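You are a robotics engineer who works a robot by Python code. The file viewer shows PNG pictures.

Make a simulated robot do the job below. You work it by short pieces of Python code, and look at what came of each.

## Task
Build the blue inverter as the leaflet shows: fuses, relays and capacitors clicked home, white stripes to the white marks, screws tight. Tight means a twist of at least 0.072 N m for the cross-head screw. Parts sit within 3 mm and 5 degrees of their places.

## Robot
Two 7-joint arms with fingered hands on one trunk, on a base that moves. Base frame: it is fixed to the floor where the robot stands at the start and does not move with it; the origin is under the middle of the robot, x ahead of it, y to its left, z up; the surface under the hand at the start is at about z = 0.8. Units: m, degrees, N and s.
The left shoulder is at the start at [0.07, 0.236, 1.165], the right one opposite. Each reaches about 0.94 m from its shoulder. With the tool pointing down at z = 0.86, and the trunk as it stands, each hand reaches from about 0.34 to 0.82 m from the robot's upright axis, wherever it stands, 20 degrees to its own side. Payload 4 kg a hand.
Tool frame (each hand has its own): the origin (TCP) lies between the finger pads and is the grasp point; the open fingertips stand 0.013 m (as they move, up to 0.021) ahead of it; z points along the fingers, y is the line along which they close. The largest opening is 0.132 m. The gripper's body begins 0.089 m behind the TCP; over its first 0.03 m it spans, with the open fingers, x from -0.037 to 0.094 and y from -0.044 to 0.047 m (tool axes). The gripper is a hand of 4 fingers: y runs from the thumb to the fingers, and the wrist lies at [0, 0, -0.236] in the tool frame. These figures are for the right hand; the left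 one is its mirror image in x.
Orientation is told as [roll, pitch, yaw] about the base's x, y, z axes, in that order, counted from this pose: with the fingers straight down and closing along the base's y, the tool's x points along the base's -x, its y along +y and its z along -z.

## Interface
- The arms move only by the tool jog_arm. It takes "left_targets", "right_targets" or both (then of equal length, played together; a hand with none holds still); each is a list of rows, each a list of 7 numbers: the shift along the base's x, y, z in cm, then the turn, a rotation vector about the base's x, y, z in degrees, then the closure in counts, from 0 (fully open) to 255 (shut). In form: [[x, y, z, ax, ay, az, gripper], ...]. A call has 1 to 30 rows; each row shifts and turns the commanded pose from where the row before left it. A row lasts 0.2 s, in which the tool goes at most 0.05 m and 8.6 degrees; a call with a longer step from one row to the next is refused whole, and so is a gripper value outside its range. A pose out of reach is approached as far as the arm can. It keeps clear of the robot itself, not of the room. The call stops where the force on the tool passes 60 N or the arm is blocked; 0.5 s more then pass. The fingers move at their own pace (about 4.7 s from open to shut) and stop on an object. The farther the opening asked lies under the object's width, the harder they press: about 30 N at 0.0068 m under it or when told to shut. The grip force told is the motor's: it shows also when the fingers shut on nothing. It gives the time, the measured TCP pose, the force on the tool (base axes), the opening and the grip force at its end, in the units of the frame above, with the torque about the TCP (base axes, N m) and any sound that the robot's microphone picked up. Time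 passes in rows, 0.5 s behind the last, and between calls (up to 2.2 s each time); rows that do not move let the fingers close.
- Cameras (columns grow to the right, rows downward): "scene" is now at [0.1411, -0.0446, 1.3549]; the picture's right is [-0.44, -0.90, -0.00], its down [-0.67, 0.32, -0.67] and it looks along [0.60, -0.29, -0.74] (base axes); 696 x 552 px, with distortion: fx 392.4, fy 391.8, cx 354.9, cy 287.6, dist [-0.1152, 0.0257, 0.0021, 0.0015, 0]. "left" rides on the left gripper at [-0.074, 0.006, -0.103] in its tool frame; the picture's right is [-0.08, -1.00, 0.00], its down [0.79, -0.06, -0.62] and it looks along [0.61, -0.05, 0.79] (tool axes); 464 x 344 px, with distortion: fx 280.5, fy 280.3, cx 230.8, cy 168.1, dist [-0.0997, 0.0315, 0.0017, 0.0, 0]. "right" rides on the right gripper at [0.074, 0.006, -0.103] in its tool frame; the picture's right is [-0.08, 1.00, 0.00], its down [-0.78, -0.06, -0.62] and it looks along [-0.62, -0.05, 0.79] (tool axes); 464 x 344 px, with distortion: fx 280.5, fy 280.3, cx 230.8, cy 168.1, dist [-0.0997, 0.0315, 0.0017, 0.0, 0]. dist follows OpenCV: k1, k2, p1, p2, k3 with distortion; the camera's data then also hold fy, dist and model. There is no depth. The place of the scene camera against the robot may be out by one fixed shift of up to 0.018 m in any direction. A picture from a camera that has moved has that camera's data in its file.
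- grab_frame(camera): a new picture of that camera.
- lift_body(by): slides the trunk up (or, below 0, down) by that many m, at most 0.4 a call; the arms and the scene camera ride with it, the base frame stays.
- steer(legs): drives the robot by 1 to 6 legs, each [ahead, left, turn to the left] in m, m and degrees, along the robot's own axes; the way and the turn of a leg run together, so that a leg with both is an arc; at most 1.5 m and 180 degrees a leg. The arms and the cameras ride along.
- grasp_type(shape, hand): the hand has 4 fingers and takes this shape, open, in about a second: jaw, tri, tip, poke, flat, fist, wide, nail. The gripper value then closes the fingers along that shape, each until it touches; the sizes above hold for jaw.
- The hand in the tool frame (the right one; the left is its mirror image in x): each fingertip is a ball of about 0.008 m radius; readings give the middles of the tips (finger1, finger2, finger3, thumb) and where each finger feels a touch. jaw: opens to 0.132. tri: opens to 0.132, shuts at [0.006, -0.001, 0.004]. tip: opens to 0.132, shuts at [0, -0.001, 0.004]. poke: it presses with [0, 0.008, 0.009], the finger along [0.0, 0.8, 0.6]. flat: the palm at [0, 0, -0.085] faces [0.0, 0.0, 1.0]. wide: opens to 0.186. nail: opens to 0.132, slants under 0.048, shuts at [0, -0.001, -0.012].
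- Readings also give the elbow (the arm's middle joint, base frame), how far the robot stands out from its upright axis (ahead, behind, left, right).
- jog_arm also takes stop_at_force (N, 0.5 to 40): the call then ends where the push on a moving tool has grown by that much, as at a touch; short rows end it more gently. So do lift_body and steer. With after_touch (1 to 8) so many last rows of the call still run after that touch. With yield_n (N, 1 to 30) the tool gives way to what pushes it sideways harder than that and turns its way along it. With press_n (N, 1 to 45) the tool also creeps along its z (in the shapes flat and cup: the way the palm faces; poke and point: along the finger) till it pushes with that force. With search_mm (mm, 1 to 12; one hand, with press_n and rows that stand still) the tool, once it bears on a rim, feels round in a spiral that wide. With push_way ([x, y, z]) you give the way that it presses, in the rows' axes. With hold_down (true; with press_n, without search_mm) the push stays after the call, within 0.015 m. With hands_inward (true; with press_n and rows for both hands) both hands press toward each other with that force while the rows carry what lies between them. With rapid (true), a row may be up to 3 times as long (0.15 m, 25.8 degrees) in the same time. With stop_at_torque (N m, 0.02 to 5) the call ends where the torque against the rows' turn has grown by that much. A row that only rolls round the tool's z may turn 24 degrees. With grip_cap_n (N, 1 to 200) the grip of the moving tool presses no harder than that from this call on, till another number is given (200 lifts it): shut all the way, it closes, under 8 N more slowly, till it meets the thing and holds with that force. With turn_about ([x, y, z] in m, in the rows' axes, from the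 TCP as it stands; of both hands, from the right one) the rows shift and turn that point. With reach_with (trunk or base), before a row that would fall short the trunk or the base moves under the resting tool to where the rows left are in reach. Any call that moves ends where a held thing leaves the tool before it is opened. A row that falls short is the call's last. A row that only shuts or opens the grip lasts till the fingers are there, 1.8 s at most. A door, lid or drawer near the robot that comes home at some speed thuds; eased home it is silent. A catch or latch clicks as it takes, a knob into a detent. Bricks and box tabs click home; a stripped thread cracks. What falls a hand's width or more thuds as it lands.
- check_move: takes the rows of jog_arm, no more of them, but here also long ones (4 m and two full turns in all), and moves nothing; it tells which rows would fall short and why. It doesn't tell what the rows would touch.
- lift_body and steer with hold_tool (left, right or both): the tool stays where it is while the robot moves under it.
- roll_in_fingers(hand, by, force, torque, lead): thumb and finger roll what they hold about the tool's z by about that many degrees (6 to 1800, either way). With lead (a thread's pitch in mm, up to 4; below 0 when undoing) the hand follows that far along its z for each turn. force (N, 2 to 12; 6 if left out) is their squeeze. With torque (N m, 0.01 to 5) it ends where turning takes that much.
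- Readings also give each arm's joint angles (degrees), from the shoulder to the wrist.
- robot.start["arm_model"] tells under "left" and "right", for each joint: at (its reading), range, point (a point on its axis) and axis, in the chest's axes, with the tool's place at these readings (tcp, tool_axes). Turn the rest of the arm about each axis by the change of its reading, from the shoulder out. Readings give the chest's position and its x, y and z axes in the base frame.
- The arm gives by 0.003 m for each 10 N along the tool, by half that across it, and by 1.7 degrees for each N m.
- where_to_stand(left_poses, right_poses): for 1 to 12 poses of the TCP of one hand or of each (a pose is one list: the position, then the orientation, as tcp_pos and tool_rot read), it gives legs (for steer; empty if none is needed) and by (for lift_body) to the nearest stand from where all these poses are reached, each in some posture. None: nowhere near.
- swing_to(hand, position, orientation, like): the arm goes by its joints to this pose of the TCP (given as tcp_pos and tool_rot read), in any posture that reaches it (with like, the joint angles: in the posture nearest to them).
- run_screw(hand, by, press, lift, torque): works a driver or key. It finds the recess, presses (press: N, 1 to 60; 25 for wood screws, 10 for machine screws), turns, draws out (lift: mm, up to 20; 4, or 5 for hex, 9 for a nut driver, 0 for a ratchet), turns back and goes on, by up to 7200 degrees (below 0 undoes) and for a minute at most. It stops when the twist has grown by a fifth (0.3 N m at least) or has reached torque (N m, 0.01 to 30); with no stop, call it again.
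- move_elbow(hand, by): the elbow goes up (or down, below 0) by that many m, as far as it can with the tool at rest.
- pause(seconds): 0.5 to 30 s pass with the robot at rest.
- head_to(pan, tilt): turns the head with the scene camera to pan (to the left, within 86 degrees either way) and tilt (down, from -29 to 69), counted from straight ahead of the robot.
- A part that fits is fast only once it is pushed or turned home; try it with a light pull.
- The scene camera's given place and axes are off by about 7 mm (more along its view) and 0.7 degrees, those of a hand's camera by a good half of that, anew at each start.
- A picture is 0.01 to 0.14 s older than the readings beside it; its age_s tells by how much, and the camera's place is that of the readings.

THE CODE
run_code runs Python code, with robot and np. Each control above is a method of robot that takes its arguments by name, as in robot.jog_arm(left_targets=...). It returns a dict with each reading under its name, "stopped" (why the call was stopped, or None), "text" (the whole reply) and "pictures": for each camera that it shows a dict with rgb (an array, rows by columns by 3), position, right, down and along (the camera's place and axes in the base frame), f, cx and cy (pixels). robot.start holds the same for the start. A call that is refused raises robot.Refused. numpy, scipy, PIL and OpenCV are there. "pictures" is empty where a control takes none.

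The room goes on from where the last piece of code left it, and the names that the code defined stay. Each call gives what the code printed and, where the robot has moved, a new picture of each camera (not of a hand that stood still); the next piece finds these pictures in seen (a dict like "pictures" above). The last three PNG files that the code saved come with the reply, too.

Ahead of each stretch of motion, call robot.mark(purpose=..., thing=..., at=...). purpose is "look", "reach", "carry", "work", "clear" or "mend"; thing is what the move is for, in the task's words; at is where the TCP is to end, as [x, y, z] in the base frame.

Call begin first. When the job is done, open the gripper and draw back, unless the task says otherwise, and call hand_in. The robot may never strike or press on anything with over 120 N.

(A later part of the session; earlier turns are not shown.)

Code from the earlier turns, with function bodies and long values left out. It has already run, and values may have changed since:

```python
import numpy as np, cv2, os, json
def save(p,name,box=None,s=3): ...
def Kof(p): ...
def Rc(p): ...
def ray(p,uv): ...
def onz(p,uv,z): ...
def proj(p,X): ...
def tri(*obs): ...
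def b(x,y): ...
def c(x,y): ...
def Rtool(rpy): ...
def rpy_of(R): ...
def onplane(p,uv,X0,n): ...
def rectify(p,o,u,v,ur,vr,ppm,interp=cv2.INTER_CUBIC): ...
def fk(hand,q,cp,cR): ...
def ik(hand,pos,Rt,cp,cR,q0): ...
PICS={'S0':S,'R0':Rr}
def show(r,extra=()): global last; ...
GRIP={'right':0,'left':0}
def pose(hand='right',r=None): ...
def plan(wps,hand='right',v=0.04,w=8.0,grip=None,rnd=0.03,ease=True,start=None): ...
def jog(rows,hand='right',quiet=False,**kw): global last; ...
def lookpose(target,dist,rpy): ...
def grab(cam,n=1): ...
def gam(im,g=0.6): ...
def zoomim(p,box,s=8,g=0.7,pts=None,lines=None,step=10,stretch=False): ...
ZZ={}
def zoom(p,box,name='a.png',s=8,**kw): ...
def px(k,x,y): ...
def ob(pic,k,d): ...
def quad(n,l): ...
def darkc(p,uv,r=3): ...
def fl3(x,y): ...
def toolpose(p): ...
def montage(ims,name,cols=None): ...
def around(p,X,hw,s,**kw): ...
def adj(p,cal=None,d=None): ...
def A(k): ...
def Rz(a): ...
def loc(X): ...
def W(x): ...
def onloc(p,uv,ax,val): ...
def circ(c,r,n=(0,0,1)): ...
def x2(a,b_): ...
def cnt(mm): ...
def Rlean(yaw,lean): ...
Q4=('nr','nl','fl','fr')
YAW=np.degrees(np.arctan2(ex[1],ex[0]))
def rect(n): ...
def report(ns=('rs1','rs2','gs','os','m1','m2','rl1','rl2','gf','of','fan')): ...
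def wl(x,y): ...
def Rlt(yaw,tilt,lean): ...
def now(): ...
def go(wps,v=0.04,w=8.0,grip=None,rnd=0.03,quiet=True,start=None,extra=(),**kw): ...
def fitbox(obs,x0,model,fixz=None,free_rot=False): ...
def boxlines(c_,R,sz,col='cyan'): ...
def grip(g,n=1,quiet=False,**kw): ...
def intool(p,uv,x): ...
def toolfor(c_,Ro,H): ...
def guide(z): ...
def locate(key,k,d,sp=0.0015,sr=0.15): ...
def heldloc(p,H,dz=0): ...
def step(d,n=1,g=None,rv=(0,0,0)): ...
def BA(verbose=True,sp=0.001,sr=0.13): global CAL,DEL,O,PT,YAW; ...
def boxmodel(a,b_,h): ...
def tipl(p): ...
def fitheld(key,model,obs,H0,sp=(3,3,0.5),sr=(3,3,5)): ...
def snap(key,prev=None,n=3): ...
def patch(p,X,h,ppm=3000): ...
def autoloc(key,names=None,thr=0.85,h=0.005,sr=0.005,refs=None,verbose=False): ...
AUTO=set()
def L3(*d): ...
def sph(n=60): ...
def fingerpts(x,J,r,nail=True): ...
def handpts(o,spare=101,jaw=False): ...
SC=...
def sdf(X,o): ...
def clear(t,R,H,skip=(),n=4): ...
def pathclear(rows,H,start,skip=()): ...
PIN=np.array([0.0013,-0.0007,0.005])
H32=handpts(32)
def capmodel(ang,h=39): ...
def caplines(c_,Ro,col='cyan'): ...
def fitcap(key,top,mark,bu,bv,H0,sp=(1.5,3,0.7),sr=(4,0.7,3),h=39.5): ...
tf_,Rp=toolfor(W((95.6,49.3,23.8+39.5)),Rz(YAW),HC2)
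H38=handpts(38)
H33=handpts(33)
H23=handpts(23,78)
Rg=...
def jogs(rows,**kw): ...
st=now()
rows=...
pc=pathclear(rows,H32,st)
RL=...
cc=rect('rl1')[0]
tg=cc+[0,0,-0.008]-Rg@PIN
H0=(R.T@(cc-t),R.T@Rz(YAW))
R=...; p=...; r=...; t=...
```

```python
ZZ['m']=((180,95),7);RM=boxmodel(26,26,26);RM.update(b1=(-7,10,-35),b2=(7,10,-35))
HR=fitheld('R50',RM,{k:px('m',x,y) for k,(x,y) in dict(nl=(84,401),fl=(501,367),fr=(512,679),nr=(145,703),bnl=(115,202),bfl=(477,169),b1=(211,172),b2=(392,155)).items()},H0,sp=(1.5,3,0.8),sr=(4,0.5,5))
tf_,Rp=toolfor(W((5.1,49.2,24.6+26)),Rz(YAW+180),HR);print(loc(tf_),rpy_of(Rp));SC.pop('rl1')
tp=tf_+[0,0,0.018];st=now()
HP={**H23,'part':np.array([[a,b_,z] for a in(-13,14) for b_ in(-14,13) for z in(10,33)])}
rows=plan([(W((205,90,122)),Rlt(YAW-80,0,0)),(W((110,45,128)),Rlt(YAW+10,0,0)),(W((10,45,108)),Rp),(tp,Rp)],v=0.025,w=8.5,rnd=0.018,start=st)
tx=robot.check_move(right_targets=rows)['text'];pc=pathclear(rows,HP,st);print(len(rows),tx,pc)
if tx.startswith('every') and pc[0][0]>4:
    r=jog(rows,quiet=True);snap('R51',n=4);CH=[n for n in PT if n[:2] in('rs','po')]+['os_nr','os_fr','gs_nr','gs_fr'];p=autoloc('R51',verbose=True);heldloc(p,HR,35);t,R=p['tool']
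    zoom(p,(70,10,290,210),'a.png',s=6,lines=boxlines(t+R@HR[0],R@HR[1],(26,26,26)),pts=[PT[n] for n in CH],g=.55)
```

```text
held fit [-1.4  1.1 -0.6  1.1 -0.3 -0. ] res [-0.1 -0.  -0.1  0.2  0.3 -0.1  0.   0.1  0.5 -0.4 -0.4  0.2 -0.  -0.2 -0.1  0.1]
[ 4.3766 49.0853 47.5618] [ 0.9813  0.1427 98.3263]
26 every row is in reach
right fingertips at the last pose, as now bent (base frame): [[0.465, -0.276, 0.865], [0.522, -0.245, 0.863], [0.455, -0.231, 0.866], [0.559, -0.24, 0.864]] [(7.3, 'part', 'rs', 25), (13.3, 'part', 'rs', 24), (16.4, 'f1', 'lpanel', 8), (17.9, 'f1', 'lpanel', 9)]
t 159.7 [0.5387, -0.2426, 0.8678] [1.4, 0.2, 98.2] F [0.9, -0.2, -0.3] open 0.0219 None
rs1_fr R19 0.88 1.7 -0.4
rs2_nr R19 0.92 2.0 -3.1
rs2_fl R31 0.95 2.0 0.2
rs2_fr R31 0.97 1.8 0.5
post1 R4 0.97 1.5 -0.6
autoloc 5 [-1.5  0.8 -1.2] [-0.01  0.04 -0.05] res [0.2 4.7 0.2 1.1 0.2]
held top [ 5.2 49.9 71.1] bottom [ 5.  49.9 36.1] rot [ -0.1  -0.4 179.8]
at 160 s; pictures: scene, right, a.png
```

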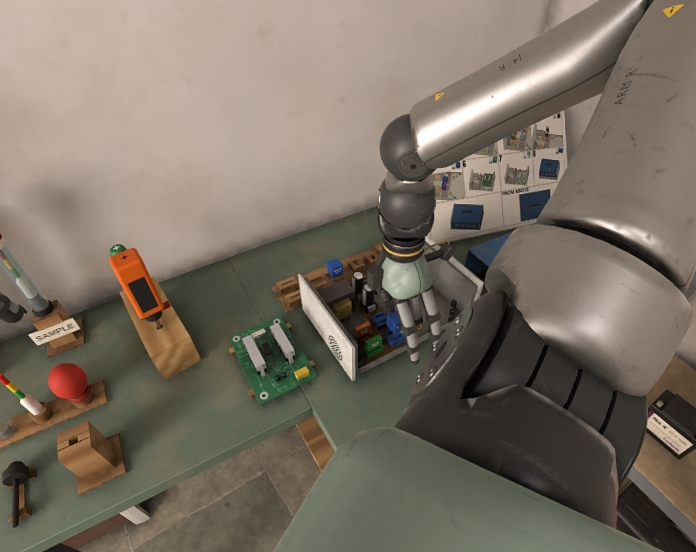

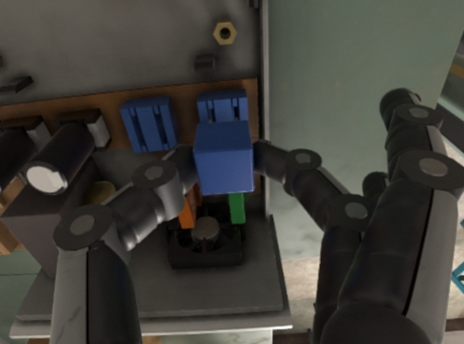

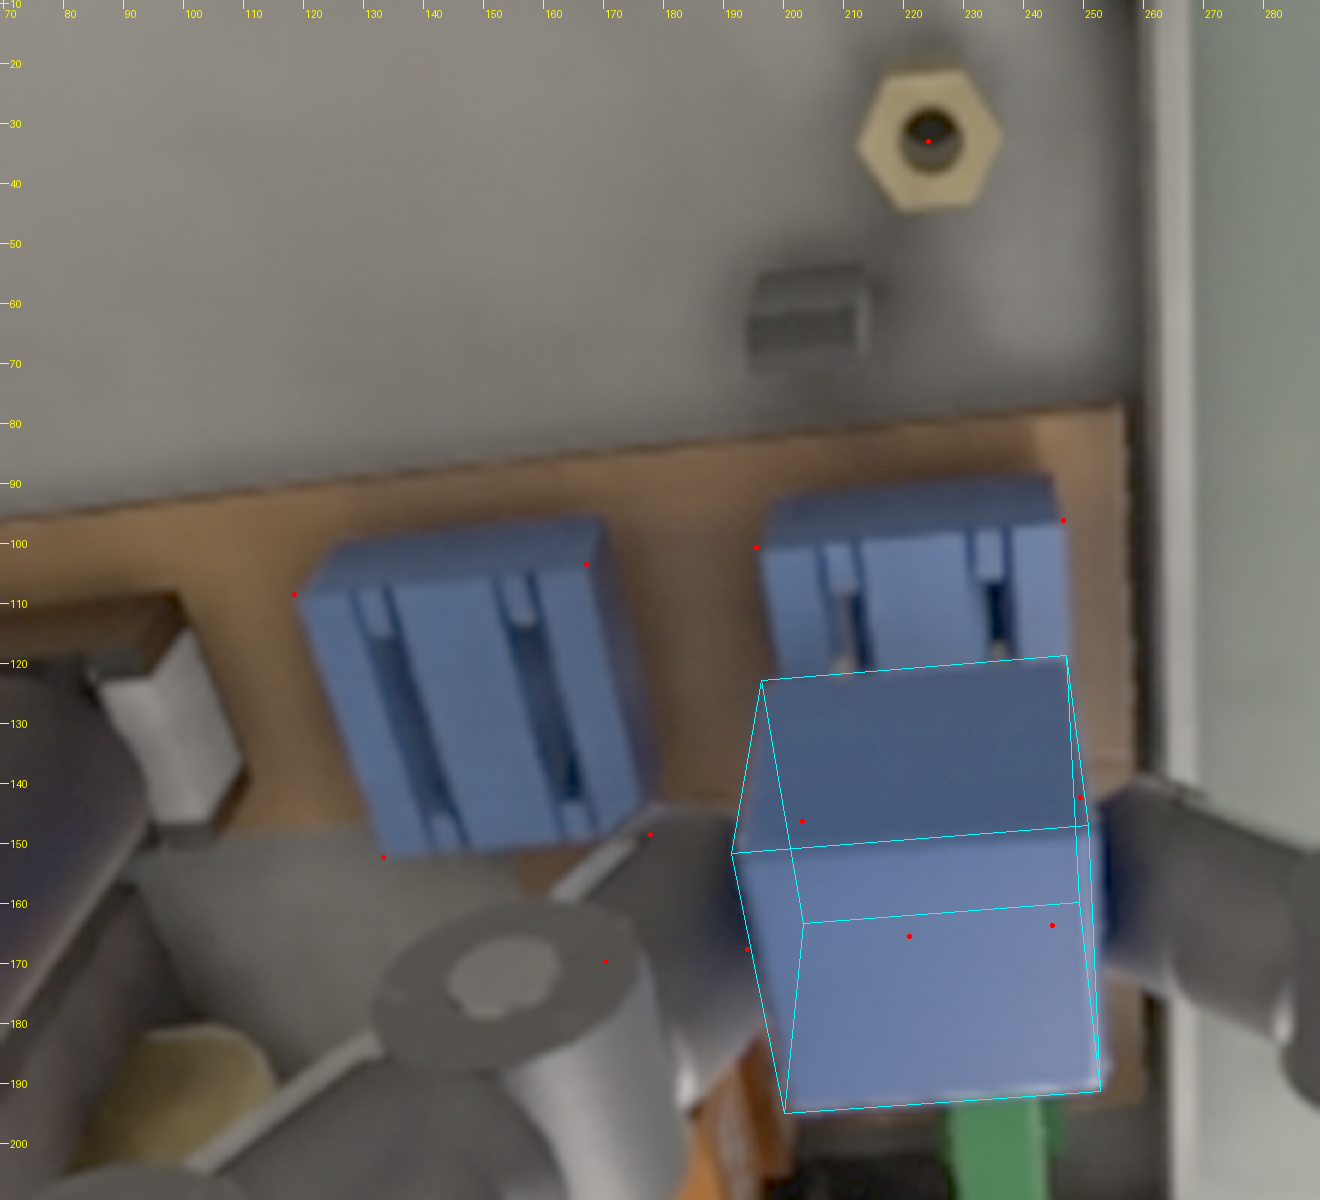

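```python
p=locate('R51','a',{'post1':(931,141),'rs1_nr':(1066,523),'rs1_fr':(757,549),'rs2_fr':(297,597),'rs2_fl':(383,858)});AUTO.discard('R51');heldloc(p,HR,35)
t1,Rp=toolfor(W((5.1,49.2,24.6+35+3)),Rz(YAW+180),HR)
r=go([(t1,Rp),(t1-[0,0,0.008],Rp)],v=0.0025,w=1.2,rnd=0.001,start=p['tool'],stop_at_force=8,quiet=False)
snap('R52');p=autoloc('R52',['post1','rs1_nr','rs1_fr','rs2_fr','rs2_fl']);heldloc(p,HR,35);t,R=p['tool']
zoom(p,(170,60,300,210),'a.png',s=6,lines=boxlines(t+R@HR[0],R@HR[1],(26,26,26)),pts=[PT[n] for n in CH],g=.55)
```

```text
locate [-1.4  0.7 -1.3] [ 0.01  0.02 -0.01] res [-0.  -0.1  0.1 -0.   0.2  0.1 -0.2 -0.2 -0.   0.3]
held top [ 5.4 49.8 70.9] bottom [ 5.1 49.8 35.9] rot [ -0.1  -0.4 179.9]
time: 161.9
right_tcp_pos: [0.5394, -0.2436, 0.8536]
right_tool_rot: [0.7, -0.1, 98.2]
right_force: [-0.6, 0.6, 5.2]
right_ft_torque: [-0.01, 0.01, -0.02]
right_opening: 0.022
right_grip_force: 21.9
right_shape: tip
right_fingertips: [[0.0224, 0.0788, 0.0047], [-0.0003, 0.0172, 0.0052], [-0.0229, 0.077, 0.0035], [-0.0006, -0.021, 0.0036]]
right_touch: [-, [0.0004, 0.0128, 0.0049], -, [0.0003, -0.0137, 0.0027]]
right_joint angles: [18.8, 125.8, -49.2, 133.0, -49.2, 9.2, -34.9]
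right_elbow: [0.3783, -0.4012, 1.3448]
right joints allow a turn about the tool's z of: [210.0, -140.0]
autoloc 5 [-1.1  0.3 -1.6] [0.02 0.01 0.06] res [0.2 0.4 1.7 0.3 0.4]
held top [ 5.1 49.1 56. ] bottom [ 5.3 49.3 21. ] rot [ -0.3   0.4 180. ]
at 162 s; pictures: scene, right, a.png
```

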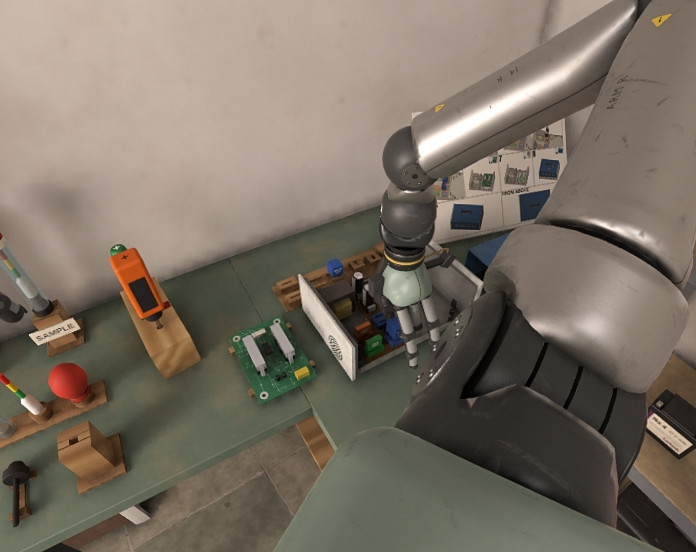

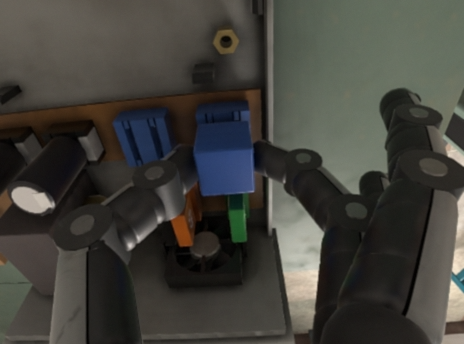

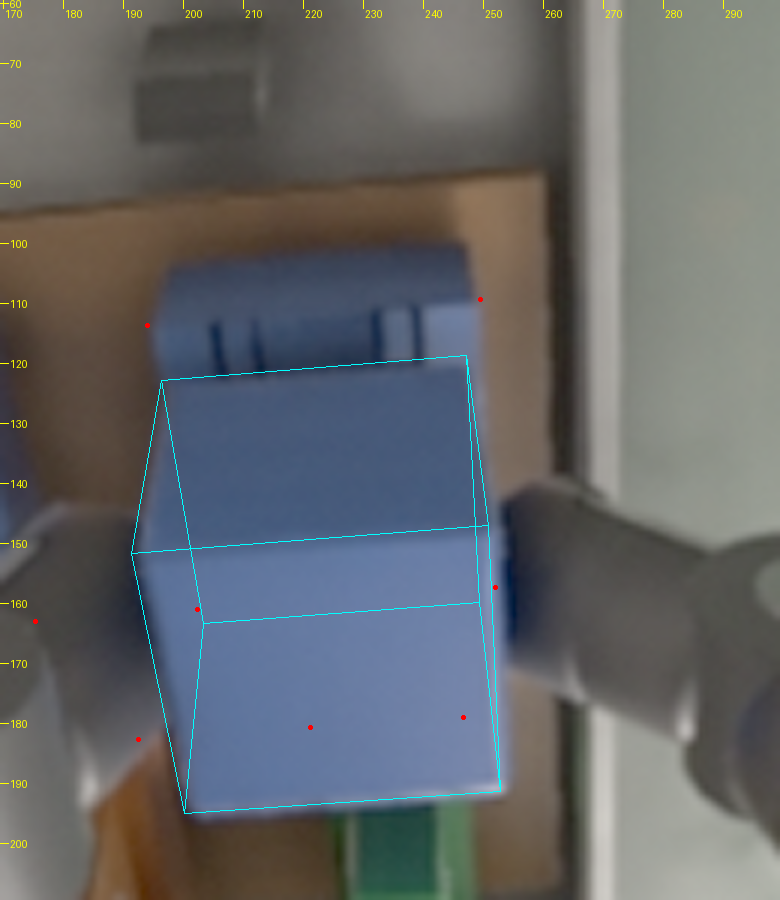

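```python
robot.mark(purpose='work',thing='click the first relay home',at=list(tf_))
r=jog(step((0,0,0),7),press_n=22,push_way=[0,0,-1])
snap('R53');p=autoloc('R53',['post1','rs1_nr','rs1_fr','rs2_fr','rs2_fl']);heldloc(p,HR,26);t,R=p['tool']
zoom(p,(170,60,300,210),'a.png',s=6,lines=boxlines(W((5.1,49.2,50.6)),Rz(YAW),(26,26,26),'yellow'),g=.55)
if 'snap' in r['text']:
    robot.mark(purpose='work',thing='light pull on the first relay',at=list(tf_))
    r=jog(step((0,0,0),5),quiet=True,press_n=3,push_way=[0,0,1]);print(r.get('right_mean force'),r.get('heard'))
```

```text
time: 163.7
right_tcp_pos: [0.5404, -0.2431, 0.8468]
right_tool_rot: [0.5, 0.0, 98.2]
right_force: [1.9, -0.4, 18.4]
right_mean force: [0.49, -0.03, 13.69]
right_ft_torque: [-0.01, 0.06, 0.03]
right_opening: 0.0222
right_grip_force: 21.8
right_shape: tip
right_fingertips: [[0.0224, 0.0788, 0.0047], [-0.0003, 0.0172, 0.0052], [-0.0229, 0.077, 0.0035], [-0.0006, -0.0193, 0.0028]]
right_touch: [-, [-0.0001, 0.0124, 0.0039], -, [-0.0005, -0.0125, 0.0027]]
right_joint angles: [18.2, 124.6, -49.6, 132.5, -48.9, 7.9, -35.0]
right_elbow: [0.3875, -0.4026, 1.3394]
right joints allow a turn about the tool's z of: [210.0, -140.0]
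heard: snap
autoloc 3 [-1.4  0.2 -0.3] [0.02 0.01 0.06] res [0.1 1.  0.9]
held top [ 5.3 49.5 48.7] bottom [ 5.6 49.7 22.7] rot [  -0.2    0.5 -180. ]
t 165.0 [0.5379, -0.2435, 0.8492] [0.9, 0.0, 98.2] F [-1.1, -0.6, -4.1] open 0.0204 None
[-0.09, 0.75, -2.08] None
at 165 s; pictures: scene, right, a.png
```

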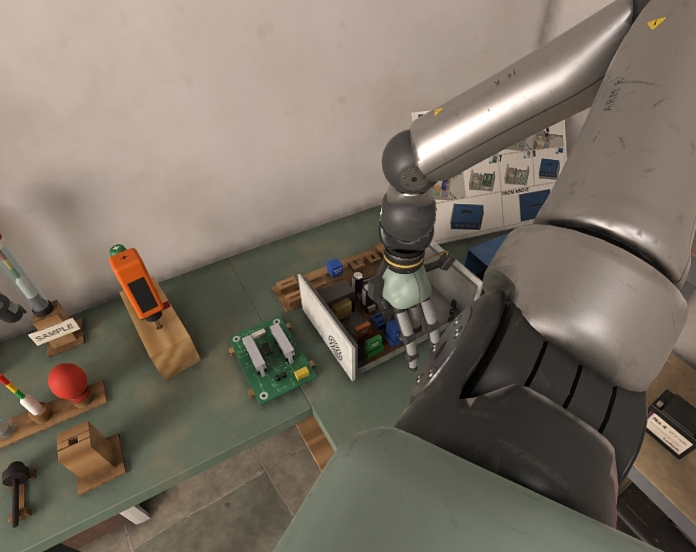

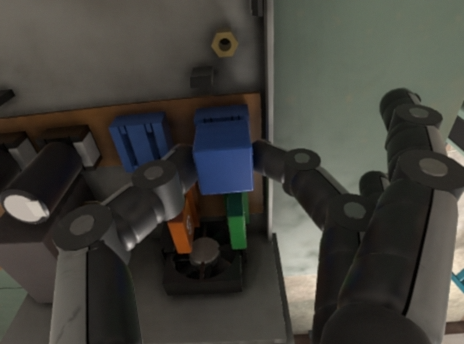

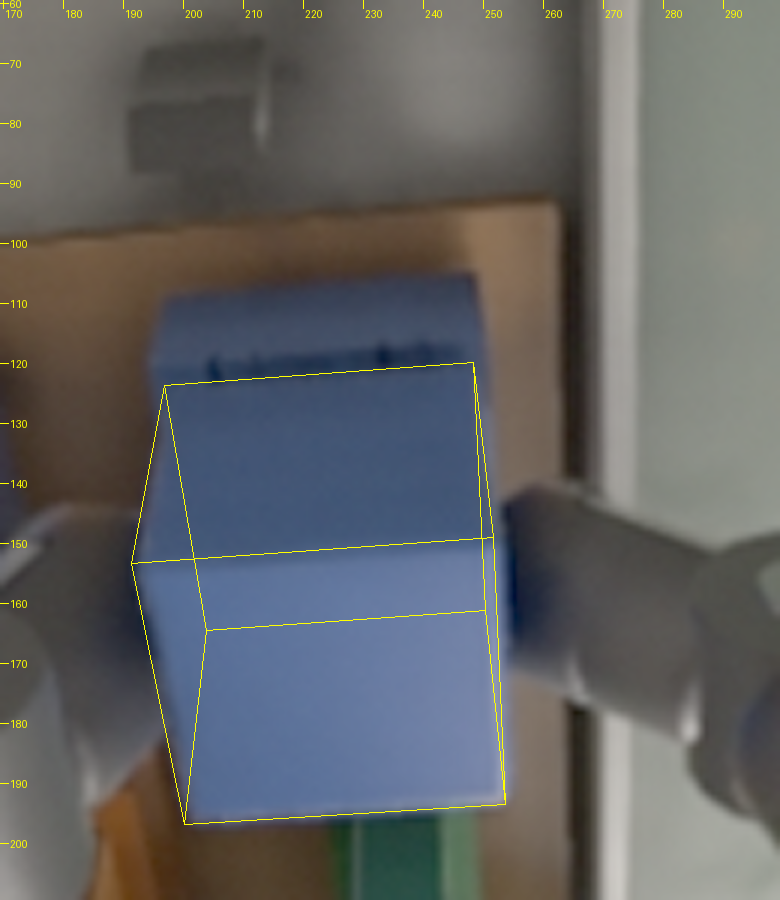

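```python
SC['relA']=((-8,36,0),(18.2,62.3,51))
robot.mark(purpose='clear',thing='first relay',at=list(tf_+[0,0,0.03]))
r=jog(step((0,0,-0.7),1,g=cnt(39)),quiet=True)
Rg=Rlt(YAW+180,0,0);cc=rect('rl2')[0];tg=cc+[0,0,0.022]-Rg@PIN
st=now();rows=plan([(st[0]+[0,0,0.03],st[1]),(W((30,45,110)),Rlt(YAW+100,0,0)),(W((212,54,108)),Rlt(YAW+177,0,0)),(tg,Rg)],v=0.024,w=8.5,rnd=0.015,start=st)
tx=robot.check_move(right_targets=rows)['text'];pc=pathclear(rows,H38,st);print(len(rows),tx,pc)
if tx.startswith('every') and pc[0][0]>3 and r['right_opening']>0.034:
    robot.mark(purpose='reach',thing='second relay',at=list(cc))
    r=jog(rows,quiet=True);p=snap('R54',n=4)
    zoom(p,(130,60,380,260),'a.png',s=5.5,pts=[PT[n] for n in RL[:4]+['post2']],g=.7);print(RL)
```

```text
t 166.5 [0.5398, -0.2421, 0.8491] [0.7, 0.0, 98.1] F [0.4, -0.7, 0.4] open 0.0402 None
16 every row is in reach
right fingertips at the last pose, as now bent (base frame): [[0.786, -0.305, 0.872], [0.753, -0.236, 0.857], [0.741, -0.312, 0.873], [0.745, -0.179, 0.859]] [(6.7, 'f2', 'relA', 0), (17.5, 'th', 'rl2', 15), (18.4, 'f2', 'relA', 1), (22.0, 'f2', 'rl2', 14)]
t 170.2 [0.7501, -0.2082, 0.8625] [0.1, 0.0, -171.9] F [-0.1, -0.6, 0.3] open 0.0386 None
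['rl2_nr', 'rl2_nl', 'rl2_fl', 'rl2_fr', 'rl1_nr', 'rl1_nl', 'rl1_fl', 'rl1_fr']
at 170 s; pictures: scene, right, a.png
```

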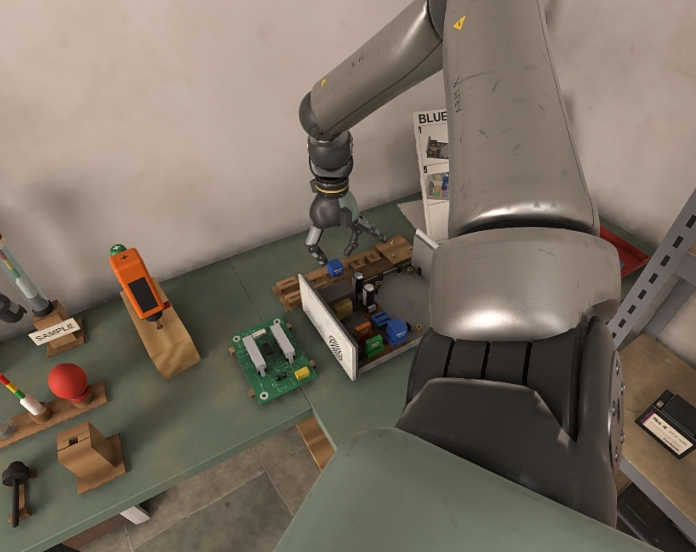

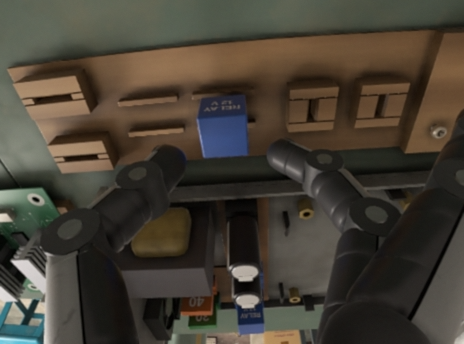

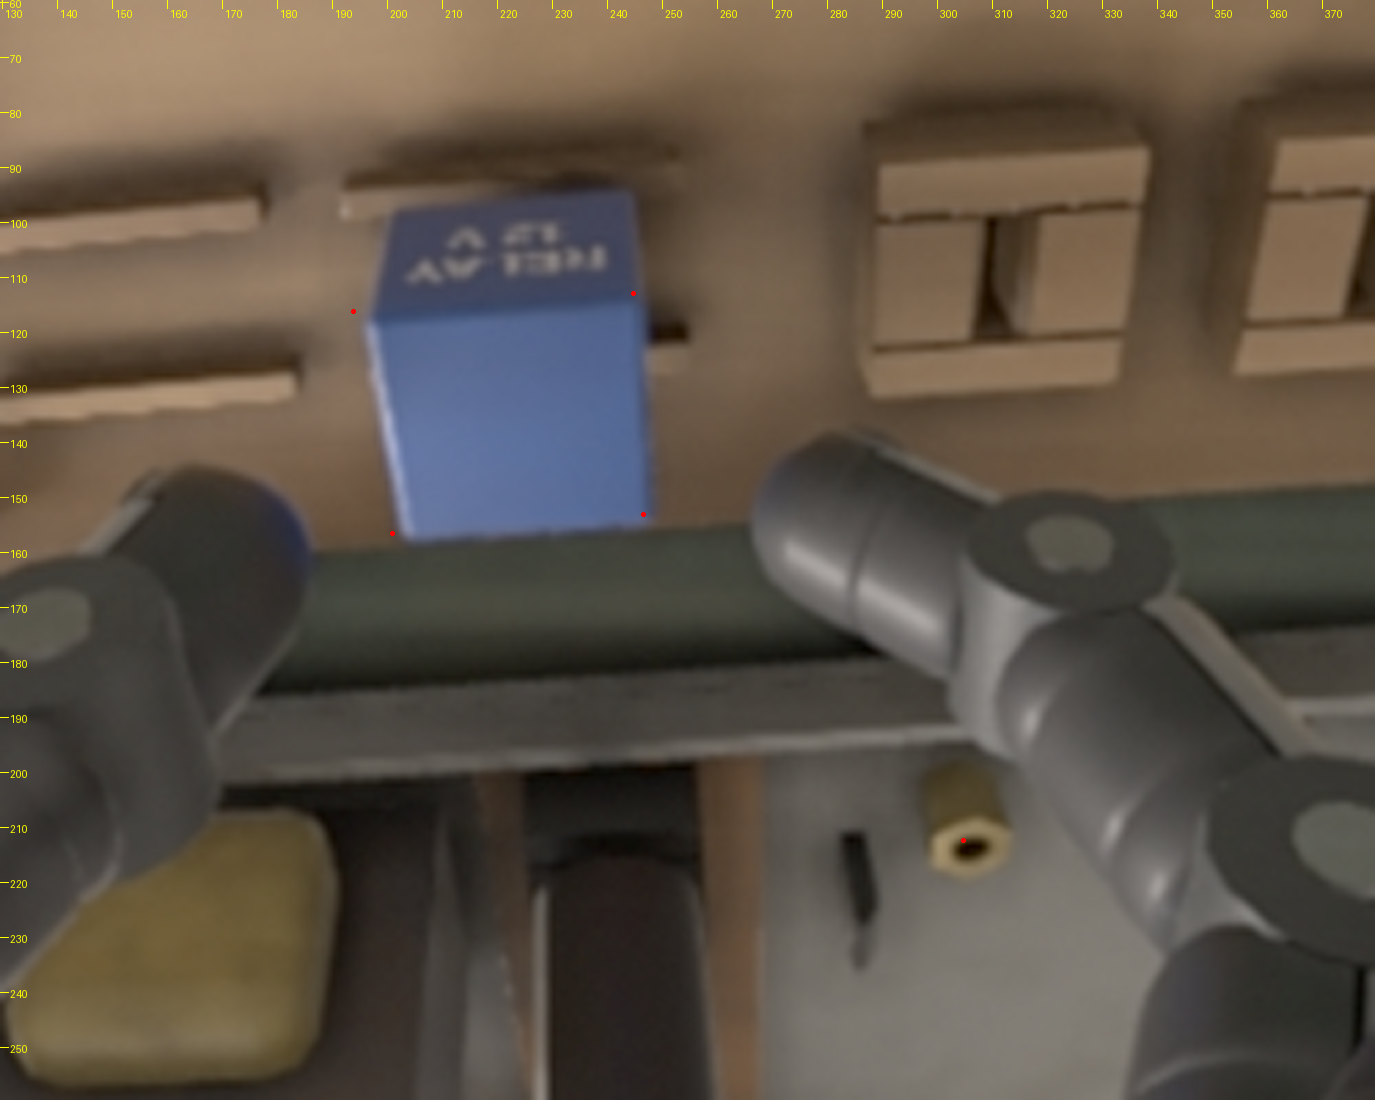

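```python
p=locate('R54','a',{**quad('rl2',[(654,523),(403,543),(364,321),(645,301)]),'post2':(970,848)})
tg=cc+[0,0,-0.007]-Rg@PIN
r=go([(tg,Rg)],v=0.008,start=p['tool'],stop_at_force=3)
snap('R55','R54');p=autoloc('R55',RL[:4]+['post2']);t,R=p['tool'];print(loc(t+R@PIN)-loc(cc))
H0=(R.T@(cc-t),R.T@Rz(YAW))
if not r['stopped'] and 'right_touch' not in r and np.linalg.norm((t+R@PIN-cc)[:2])<0.0025:
    r=grip(255,grip_cap_n=22)
    snap('R56','R55')
    robot.mark(purpose='carry',thing='second relay',at=list(W((50.3,49.2,48))))
    r=jog(step((0,0,4))+step((0,0,10))+step((0,0,14))+step((0,0,12)),quiet=True)
    p=snap('R57','R55',n=4);t,R=p['tool']
    montage([zoomim(PICS['R56'],(180,95,275,205),7,g=.6),zoomim(p,(180,95,275,205),7,g=.6)],'a.png')
```

```text
locate [ 0.5  1.1 -0.7] [-0.01 -0.03  0.02] res [ 0.2 -0.1 -0.   0.  -0.1 -0.2  0.  -0.1 -0.   0.3]
t 171.9 [0.7479, -0.2079, 0.8334] [0.1, 0.0, -171.9] F [0.6, -0.3, 0.3] open 0.0386 None
autoloc 3 [ 0.   0.4 -0.2] [ 0.01 -0.03  0.02] res [0.1 0.  0.1]
[-0.1211  0.4684 -7.2665]
time: 173.4
right_tcp_pos: [0.748, -0.2078, 0.8336]
right_tool_rot: [0.1, 0.0, -171.9]
right_force: [-0.8, -0.7, -0.3]
right_mean force: [-0.03, 0.06, -0.07]
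right_ft_torque: [0.0, 0.03, 0.02]
right_opening: 0.0209
right_grip_force: 22.1
right_shape: tip
right_fingertips: [[0.0226, 0.0937, -0.0058], [-0.0001, 0.019, 0.0057], [-0.0225, 0.0936, -0.0044], [0.0006, -0.018, 0.0029]]
right_touch: [-, [0.0002, 0.0142, 0.0045], -, [-0.0001, -0.0122, 0.003]]
right_joint angles: [-33.0, 127.3, -12.4, 91.7, -37.6, 28.9, -125.9]
right_elbow: [0.5073, -0.2777, 1.3204]
right joints allow a turn about the tool's z of: [320.0, -60.0]
t 174.7 [0.7481, -0.2075, 0.8742] [0.1, 0.0, -171.9] F [0.2, 0.1, -0.8] open 0.0209 None
at 175 s; pictures: scene, right, a.png
```

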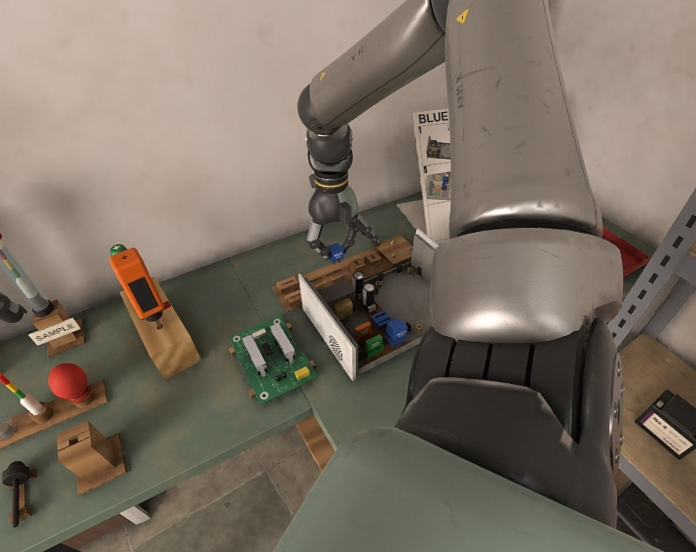

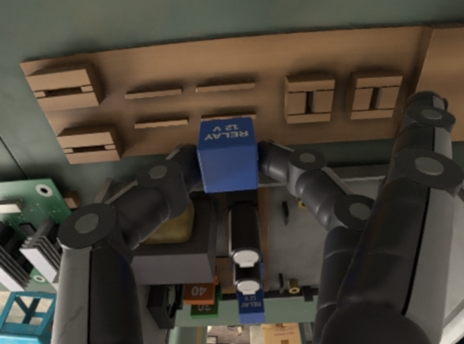

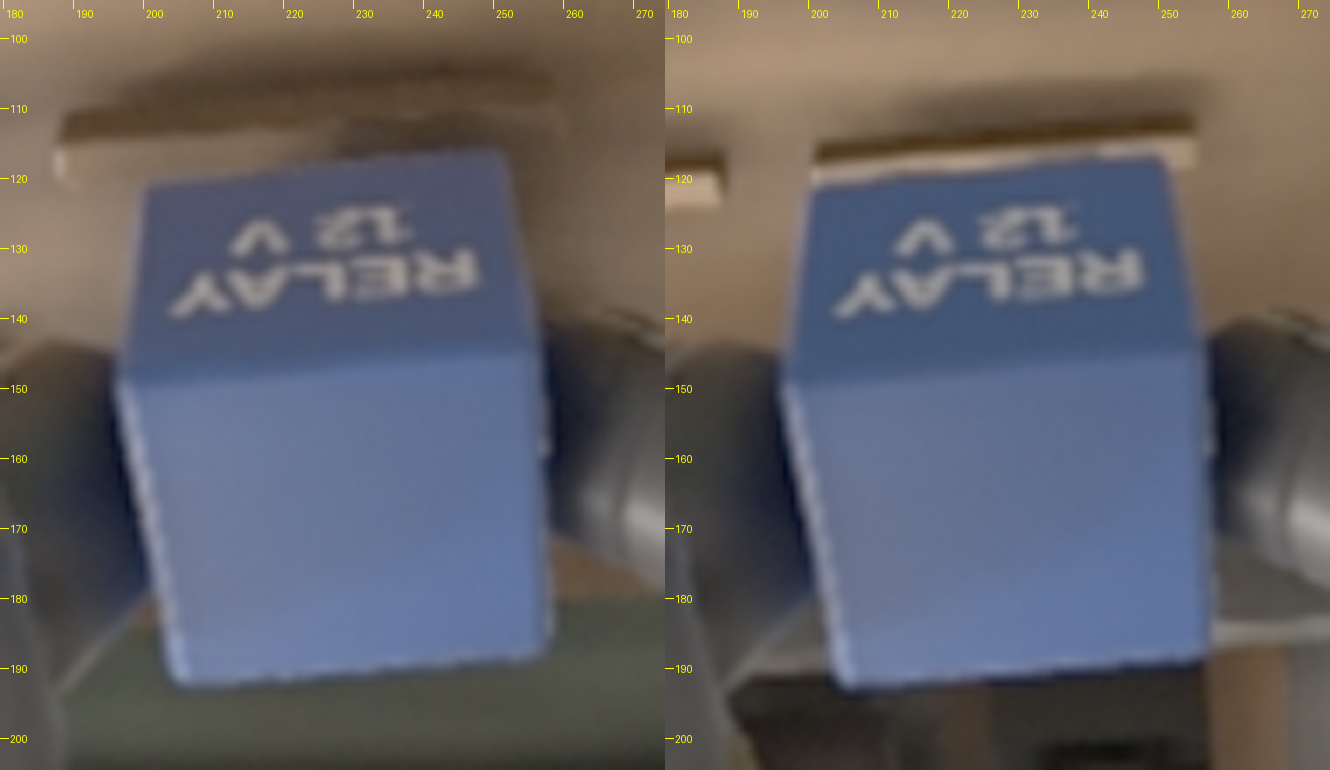

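```python
HR2=fitheld('R57',RM,{k:px('m',x-665,y) for k,(x,y) in dict(fl=(779,384),fr=(1207,347),nr=(1212,659),nl=(835,693),bfl=(808,187),bfr=(1167,151)).items()},H0,sp=(1.5,3,0.8),sr=(4,0.5,5))
tf_,Rp=toolfor(W((50.3,49.2,24.6+26)),Rz(YAW),HR2);print(loc(tf_),rpy_of(Rp),clear(tf_,Rp,H23,n=2),clear(tf_,Rp,H33,n=2));SC.pop('rl2')
tp=tf_+[0,0,0.018];st=now()
rows=plan([(W((195,53,115)),Rp),(W((52,49,115)),Rp),(tp,Rp)],v=0.022,w=8.5,rnd=0.015,start=st)
tx=robot.check_move(right_targets=rows)['text'];pc=pathclear(rows,HP,st);print(len(rows),tx,pc)
if tx.startswith('every') and pc[0][0]>4:
    r=jog(rows,quiet=True);p=snap('R58',n=4);heldloc(p,HR2,35);t,R=p['tool']
    zoom(p,(90,10,370,230),'a.png',s=5,lines=boxlines(t+R@HR2[0],R@HR2[1],(26,26,26)),pts=[PT[n] for n in CH+['cs1_nr','cs1_fr','cs2_nr','cs2_fr']],g=.55)
```

```text
held fit [-0.1  1.9 -1.   1.9 -0.3  0.3] res [ 0.4 -0.1 -0.6  0.2 -0.   0.4  0.6 -0.2 -0.2 -0.6 -0.2  0.2]
[49.0253 50.7602 47.2504] [   1.9065    0.1583 -171.5261] [(3.2, 'th', 'ofuse'), (7.3, 'f2', 'rs')] [(1.8, 'th', 'ofuse'), (7.8, 'th', 'fs')]
13 every row is in reach
right fingertips at the last pose, as now bent (base frame): [[0.618, -0.317, 0.867], [0.586, -0.254, 0.86], [0.573, -0.324, 0.867], [0.58, -0.217, 0.861]] [(6.8, 'part', 'rs', 12), (12.0, 'part', 'rs', 11), (17.9, 'part', 'capB', 7), (18.0, 'part', 'capB', 6)]
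t 177.6 [0.5828, -0.2343, 0.8638] [1.8, 0.4, -171.4] F [-0.6, 0.2, -0.5] open 0.0209 None
held top [50.  50.9 67.8] bottom [50.  51.  32.8] rot [ 0.2 -0.   0.2]
at 178 s; pictures: scene, right, a.png
```

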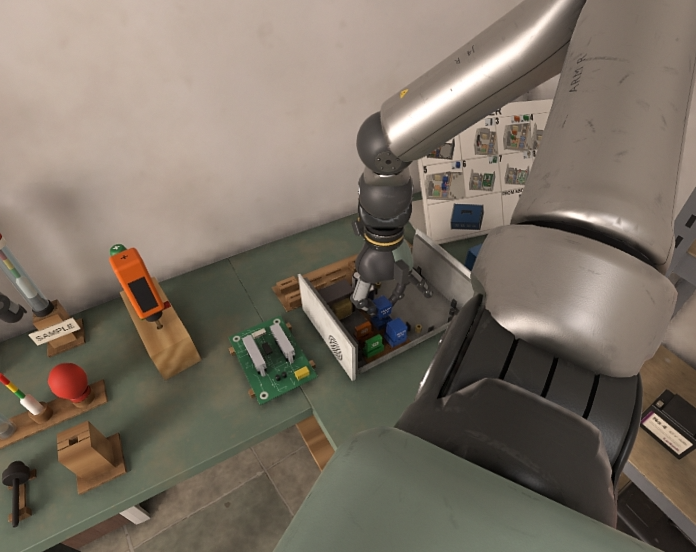

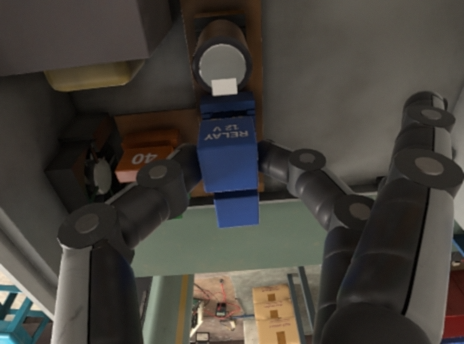

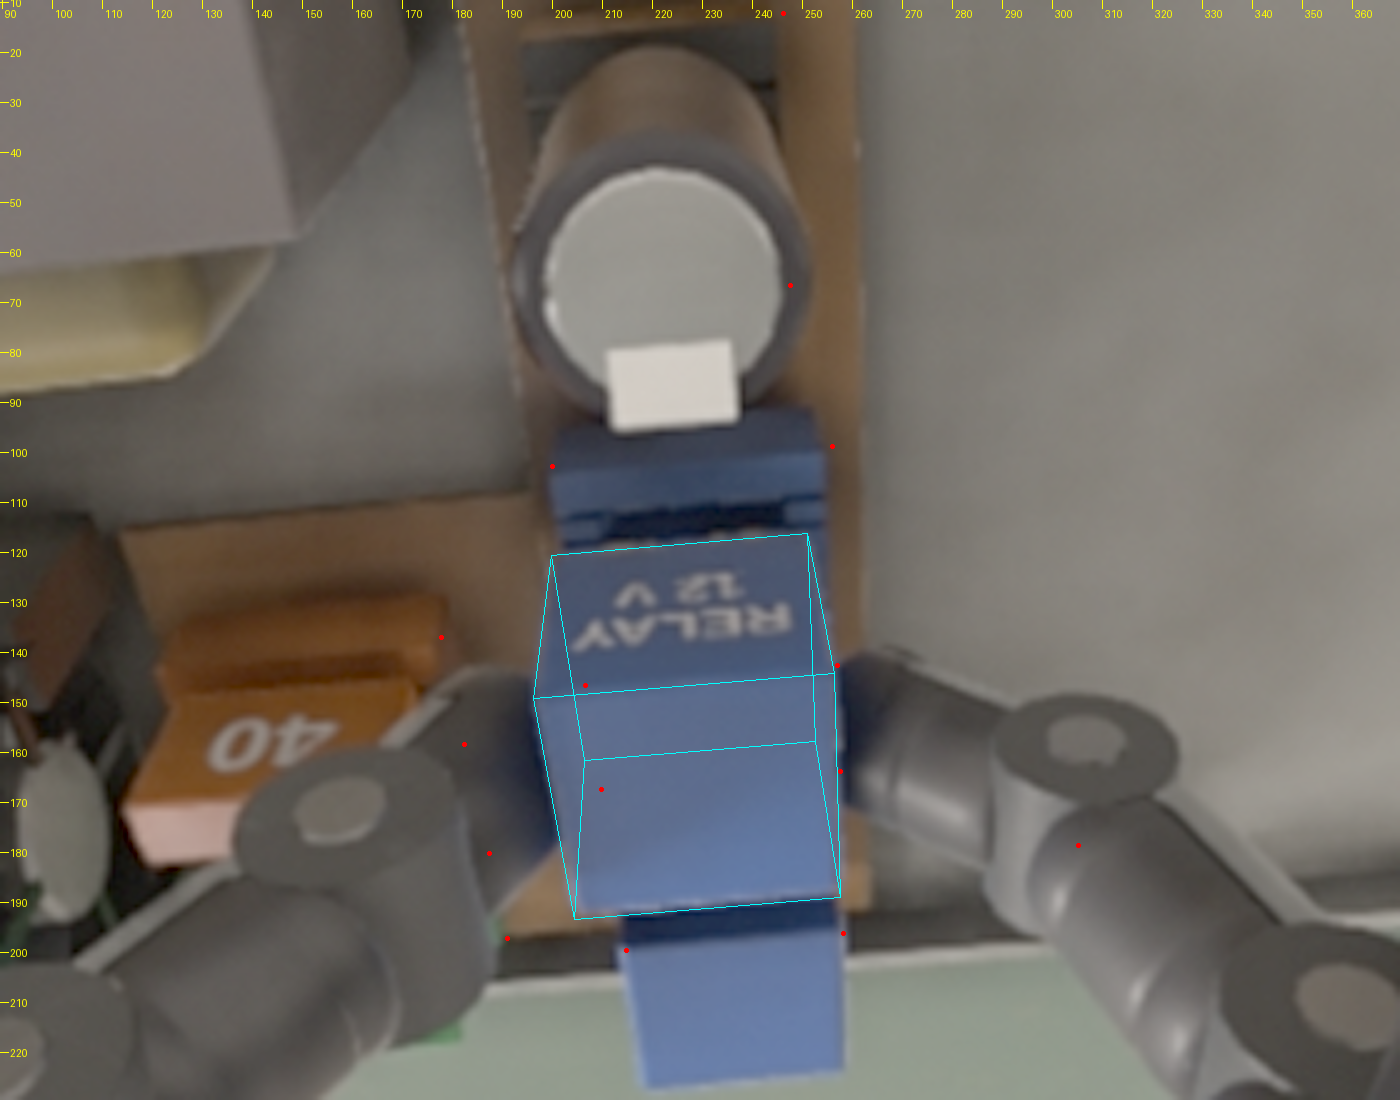

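```python
for s,v in boxmodel(26,26,26).items():
    if s in Q4: PT['ra_'+s]=W(np.array(v)+(5.1,49.2,50.6))
p=locate('R58','a',{'rs2_fl':(547,474),'rs2_fr':(826,453),'cs1_fr':(778,21),**quad('ra',[(845,1071),(640,1090),(616,945),(846,928)])});heldloc(p,HR2,35)
print('blade',onloc(p,px('a',680,538),2,32.5),'slot',onloc(p,px('a',696,517),2,24.6))
t1,Rp=toolfor(W((50.3,49.2,24.6+35+3)),Rz(YAW),HR2)
r=go([(t1,Rp),(t1-[0,0,0.008],Rp)],v=0.0025,w=1.2,rnd=0.001,start=p['tool'],stop_at_force=8,quiet=False)
RA=['rs2_fl','rs2_fr','cs1_fr']+['ra_'+s for s in Q4]
snap('R59');p=autoloc('R59',RA);heldloc(p,HR2,35);t,R=p['tool']
zoom(p,(170,60,300,240),'a.png',s=6,lines=boxlines(t+R@HR2[0],R@HR2[1],(26,26,26)),pts=[PT[n] for n in RA],g=.55)
```

```text
locate [ 0.6 -0.2 -0.7] [-0.15  0.03 -0.2 ] res [ 0.5  0.1  0.7  0.  -0.1 -0.1 -0.1  0.7  0.1  0.1 -0.  -0.3 -1.  -0.4]
held top [50.6 50.6 67.1] bottom [50.5 50.6 32.1] rot [0.1 0.  0. ]
blade [59.801  50.7204 32.5   ] slot [58.1702 48.9428 24.6   ]
time: 180.0
right_tcp_pos: [0.5827, -0.2355, 0.8551]
right_tool_rot: [1.7, 0.4, -171.3]
right_force: [0.2, 0.6, 1.9]
right_ft_torque: [-0.01, 0.03, -0.03]
right_opening: 0.0213
right_grip_force: 22.2
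right_shape: tip
right_fingertips: [[0.0225, 0.0868, -0.0001], [0.0002, 0.0189, 0.0049], [-0.0228, 0.0865, -0.0006], [0.0006, -0.018, 0.0029]]
right_touch: [-, [0.0002, 0.0137, 0.0048], -, [-0.0004, -0.0125, 0.0031]]
right_joint angles: [4.9, 127.5, -39.1, 127.1, -44.4, 11.5, -123.0]
right_elbow: [0.4155, -0.3618, 1.3624]
right joints allow a turn about the tool's z of: [300.0, -50.0]
stopped in row 8 (right hand): the force on the tool changed by as much as was asked; the commanded pose now lies on the row's line, as far along as the tool got
autoloc 6 [-0.8 -0.4  0.4] [-0.04 -0.08 -0.11] res [1.2 0.3 1.8 1.5 0.3 0.3]
held top [50.1 49.  59.5] bottom [50.3 49.1 24.5] rot [ 0.1 -0.3  0.1]
at 180 s; pictures: scene, right, a.png
```

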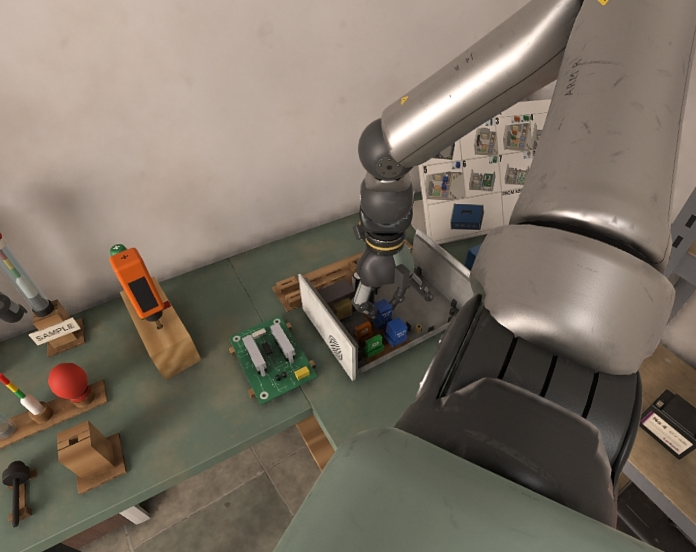

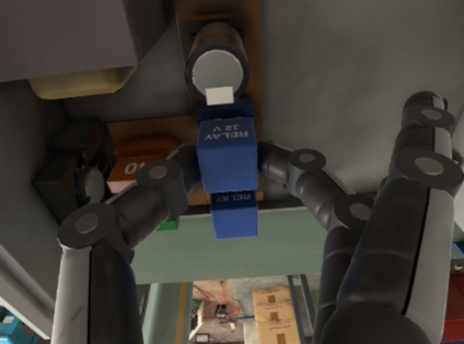

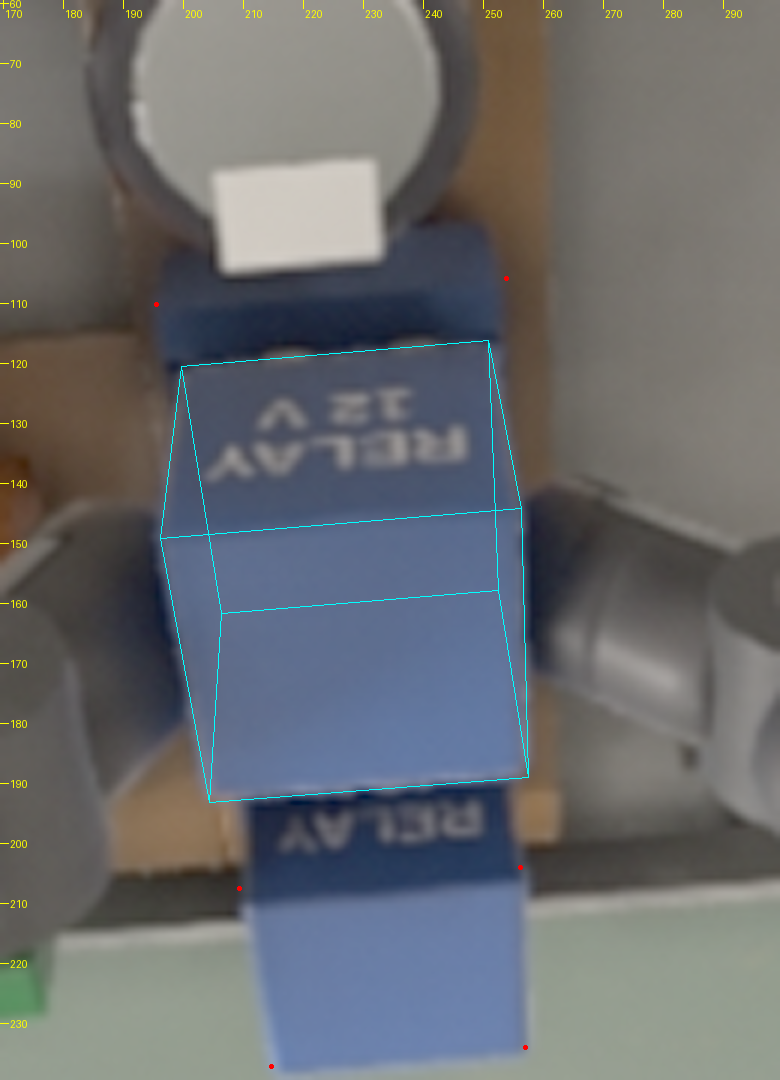

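```python
print('blade',onloc(p,(228,116.8),2,24.6),'sock edge',onloc(p,(225,108),2,24.6))
r=jog(step(L3(-0.9,0,0.4))+step((0,0,-6.5),4),stop_at_force=8)
snap('R60');p=autoloc('R60',RA);heldloc(p,HR2,35);t,R=p['tool']
zoom(p,(170,60,300,240),'a.png',s=6,lines=boxlines(t+R@HR2[0],R@HR2[1],(26,26,26)),pts=[PT[n] for n in RA],g=.55)
```

```text
blade [59.406 47.856 24.6  ] sock edge [64.7136 49.0002 24.6   ]
time: 181.7
right_tcp_pos: [0.5825, -0.2366, 0.854]
right_tool_rot: [1.7, 0.4, -171.3]
right_force: [0.5, 1.2, -2.3]
right_ft_torque: [0.05, -0.04, -0.02]
right_opening: 0.0213
right_grip_force: 21.9
right_shape: tip
right_fingertips: [[0.0225, 0.0868, -0.0001], [0.0003, 0.0185, 0.005], [-0.0228, 0.0865, -0.0006], [0.0006, -0.018, 0.0029]]
right_touch: [-, [0.0006, 0.0139, 0.0037], -, [-0.0004, -0.0121, 0.0027]]
right_joint angles: [4.8, 127.3, -39.3, 127.0, -44.3, 11.2, -123.0]
right_elbow: [0.412, -0.3659, 1.3607]
right joints allow a turn about the tool's z of: [300.0, -50.0]
stopped in row 5 (right hand): the force on the tool changed by as much as was asked; the commanded pose now lies on the row's line, as far along as the tool got
autoloc 4 [-0.5 -0.5 -0.7] [-0.03 -0.04 -0.14] res [0.1 0.4 0.2 2.7]
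held top [50.1 49.  56.2] bottom [50.2 49.1 21.2] rot [ 0.2 -0.1  0.1]
at 182 s; pictures: scene, a.png
```

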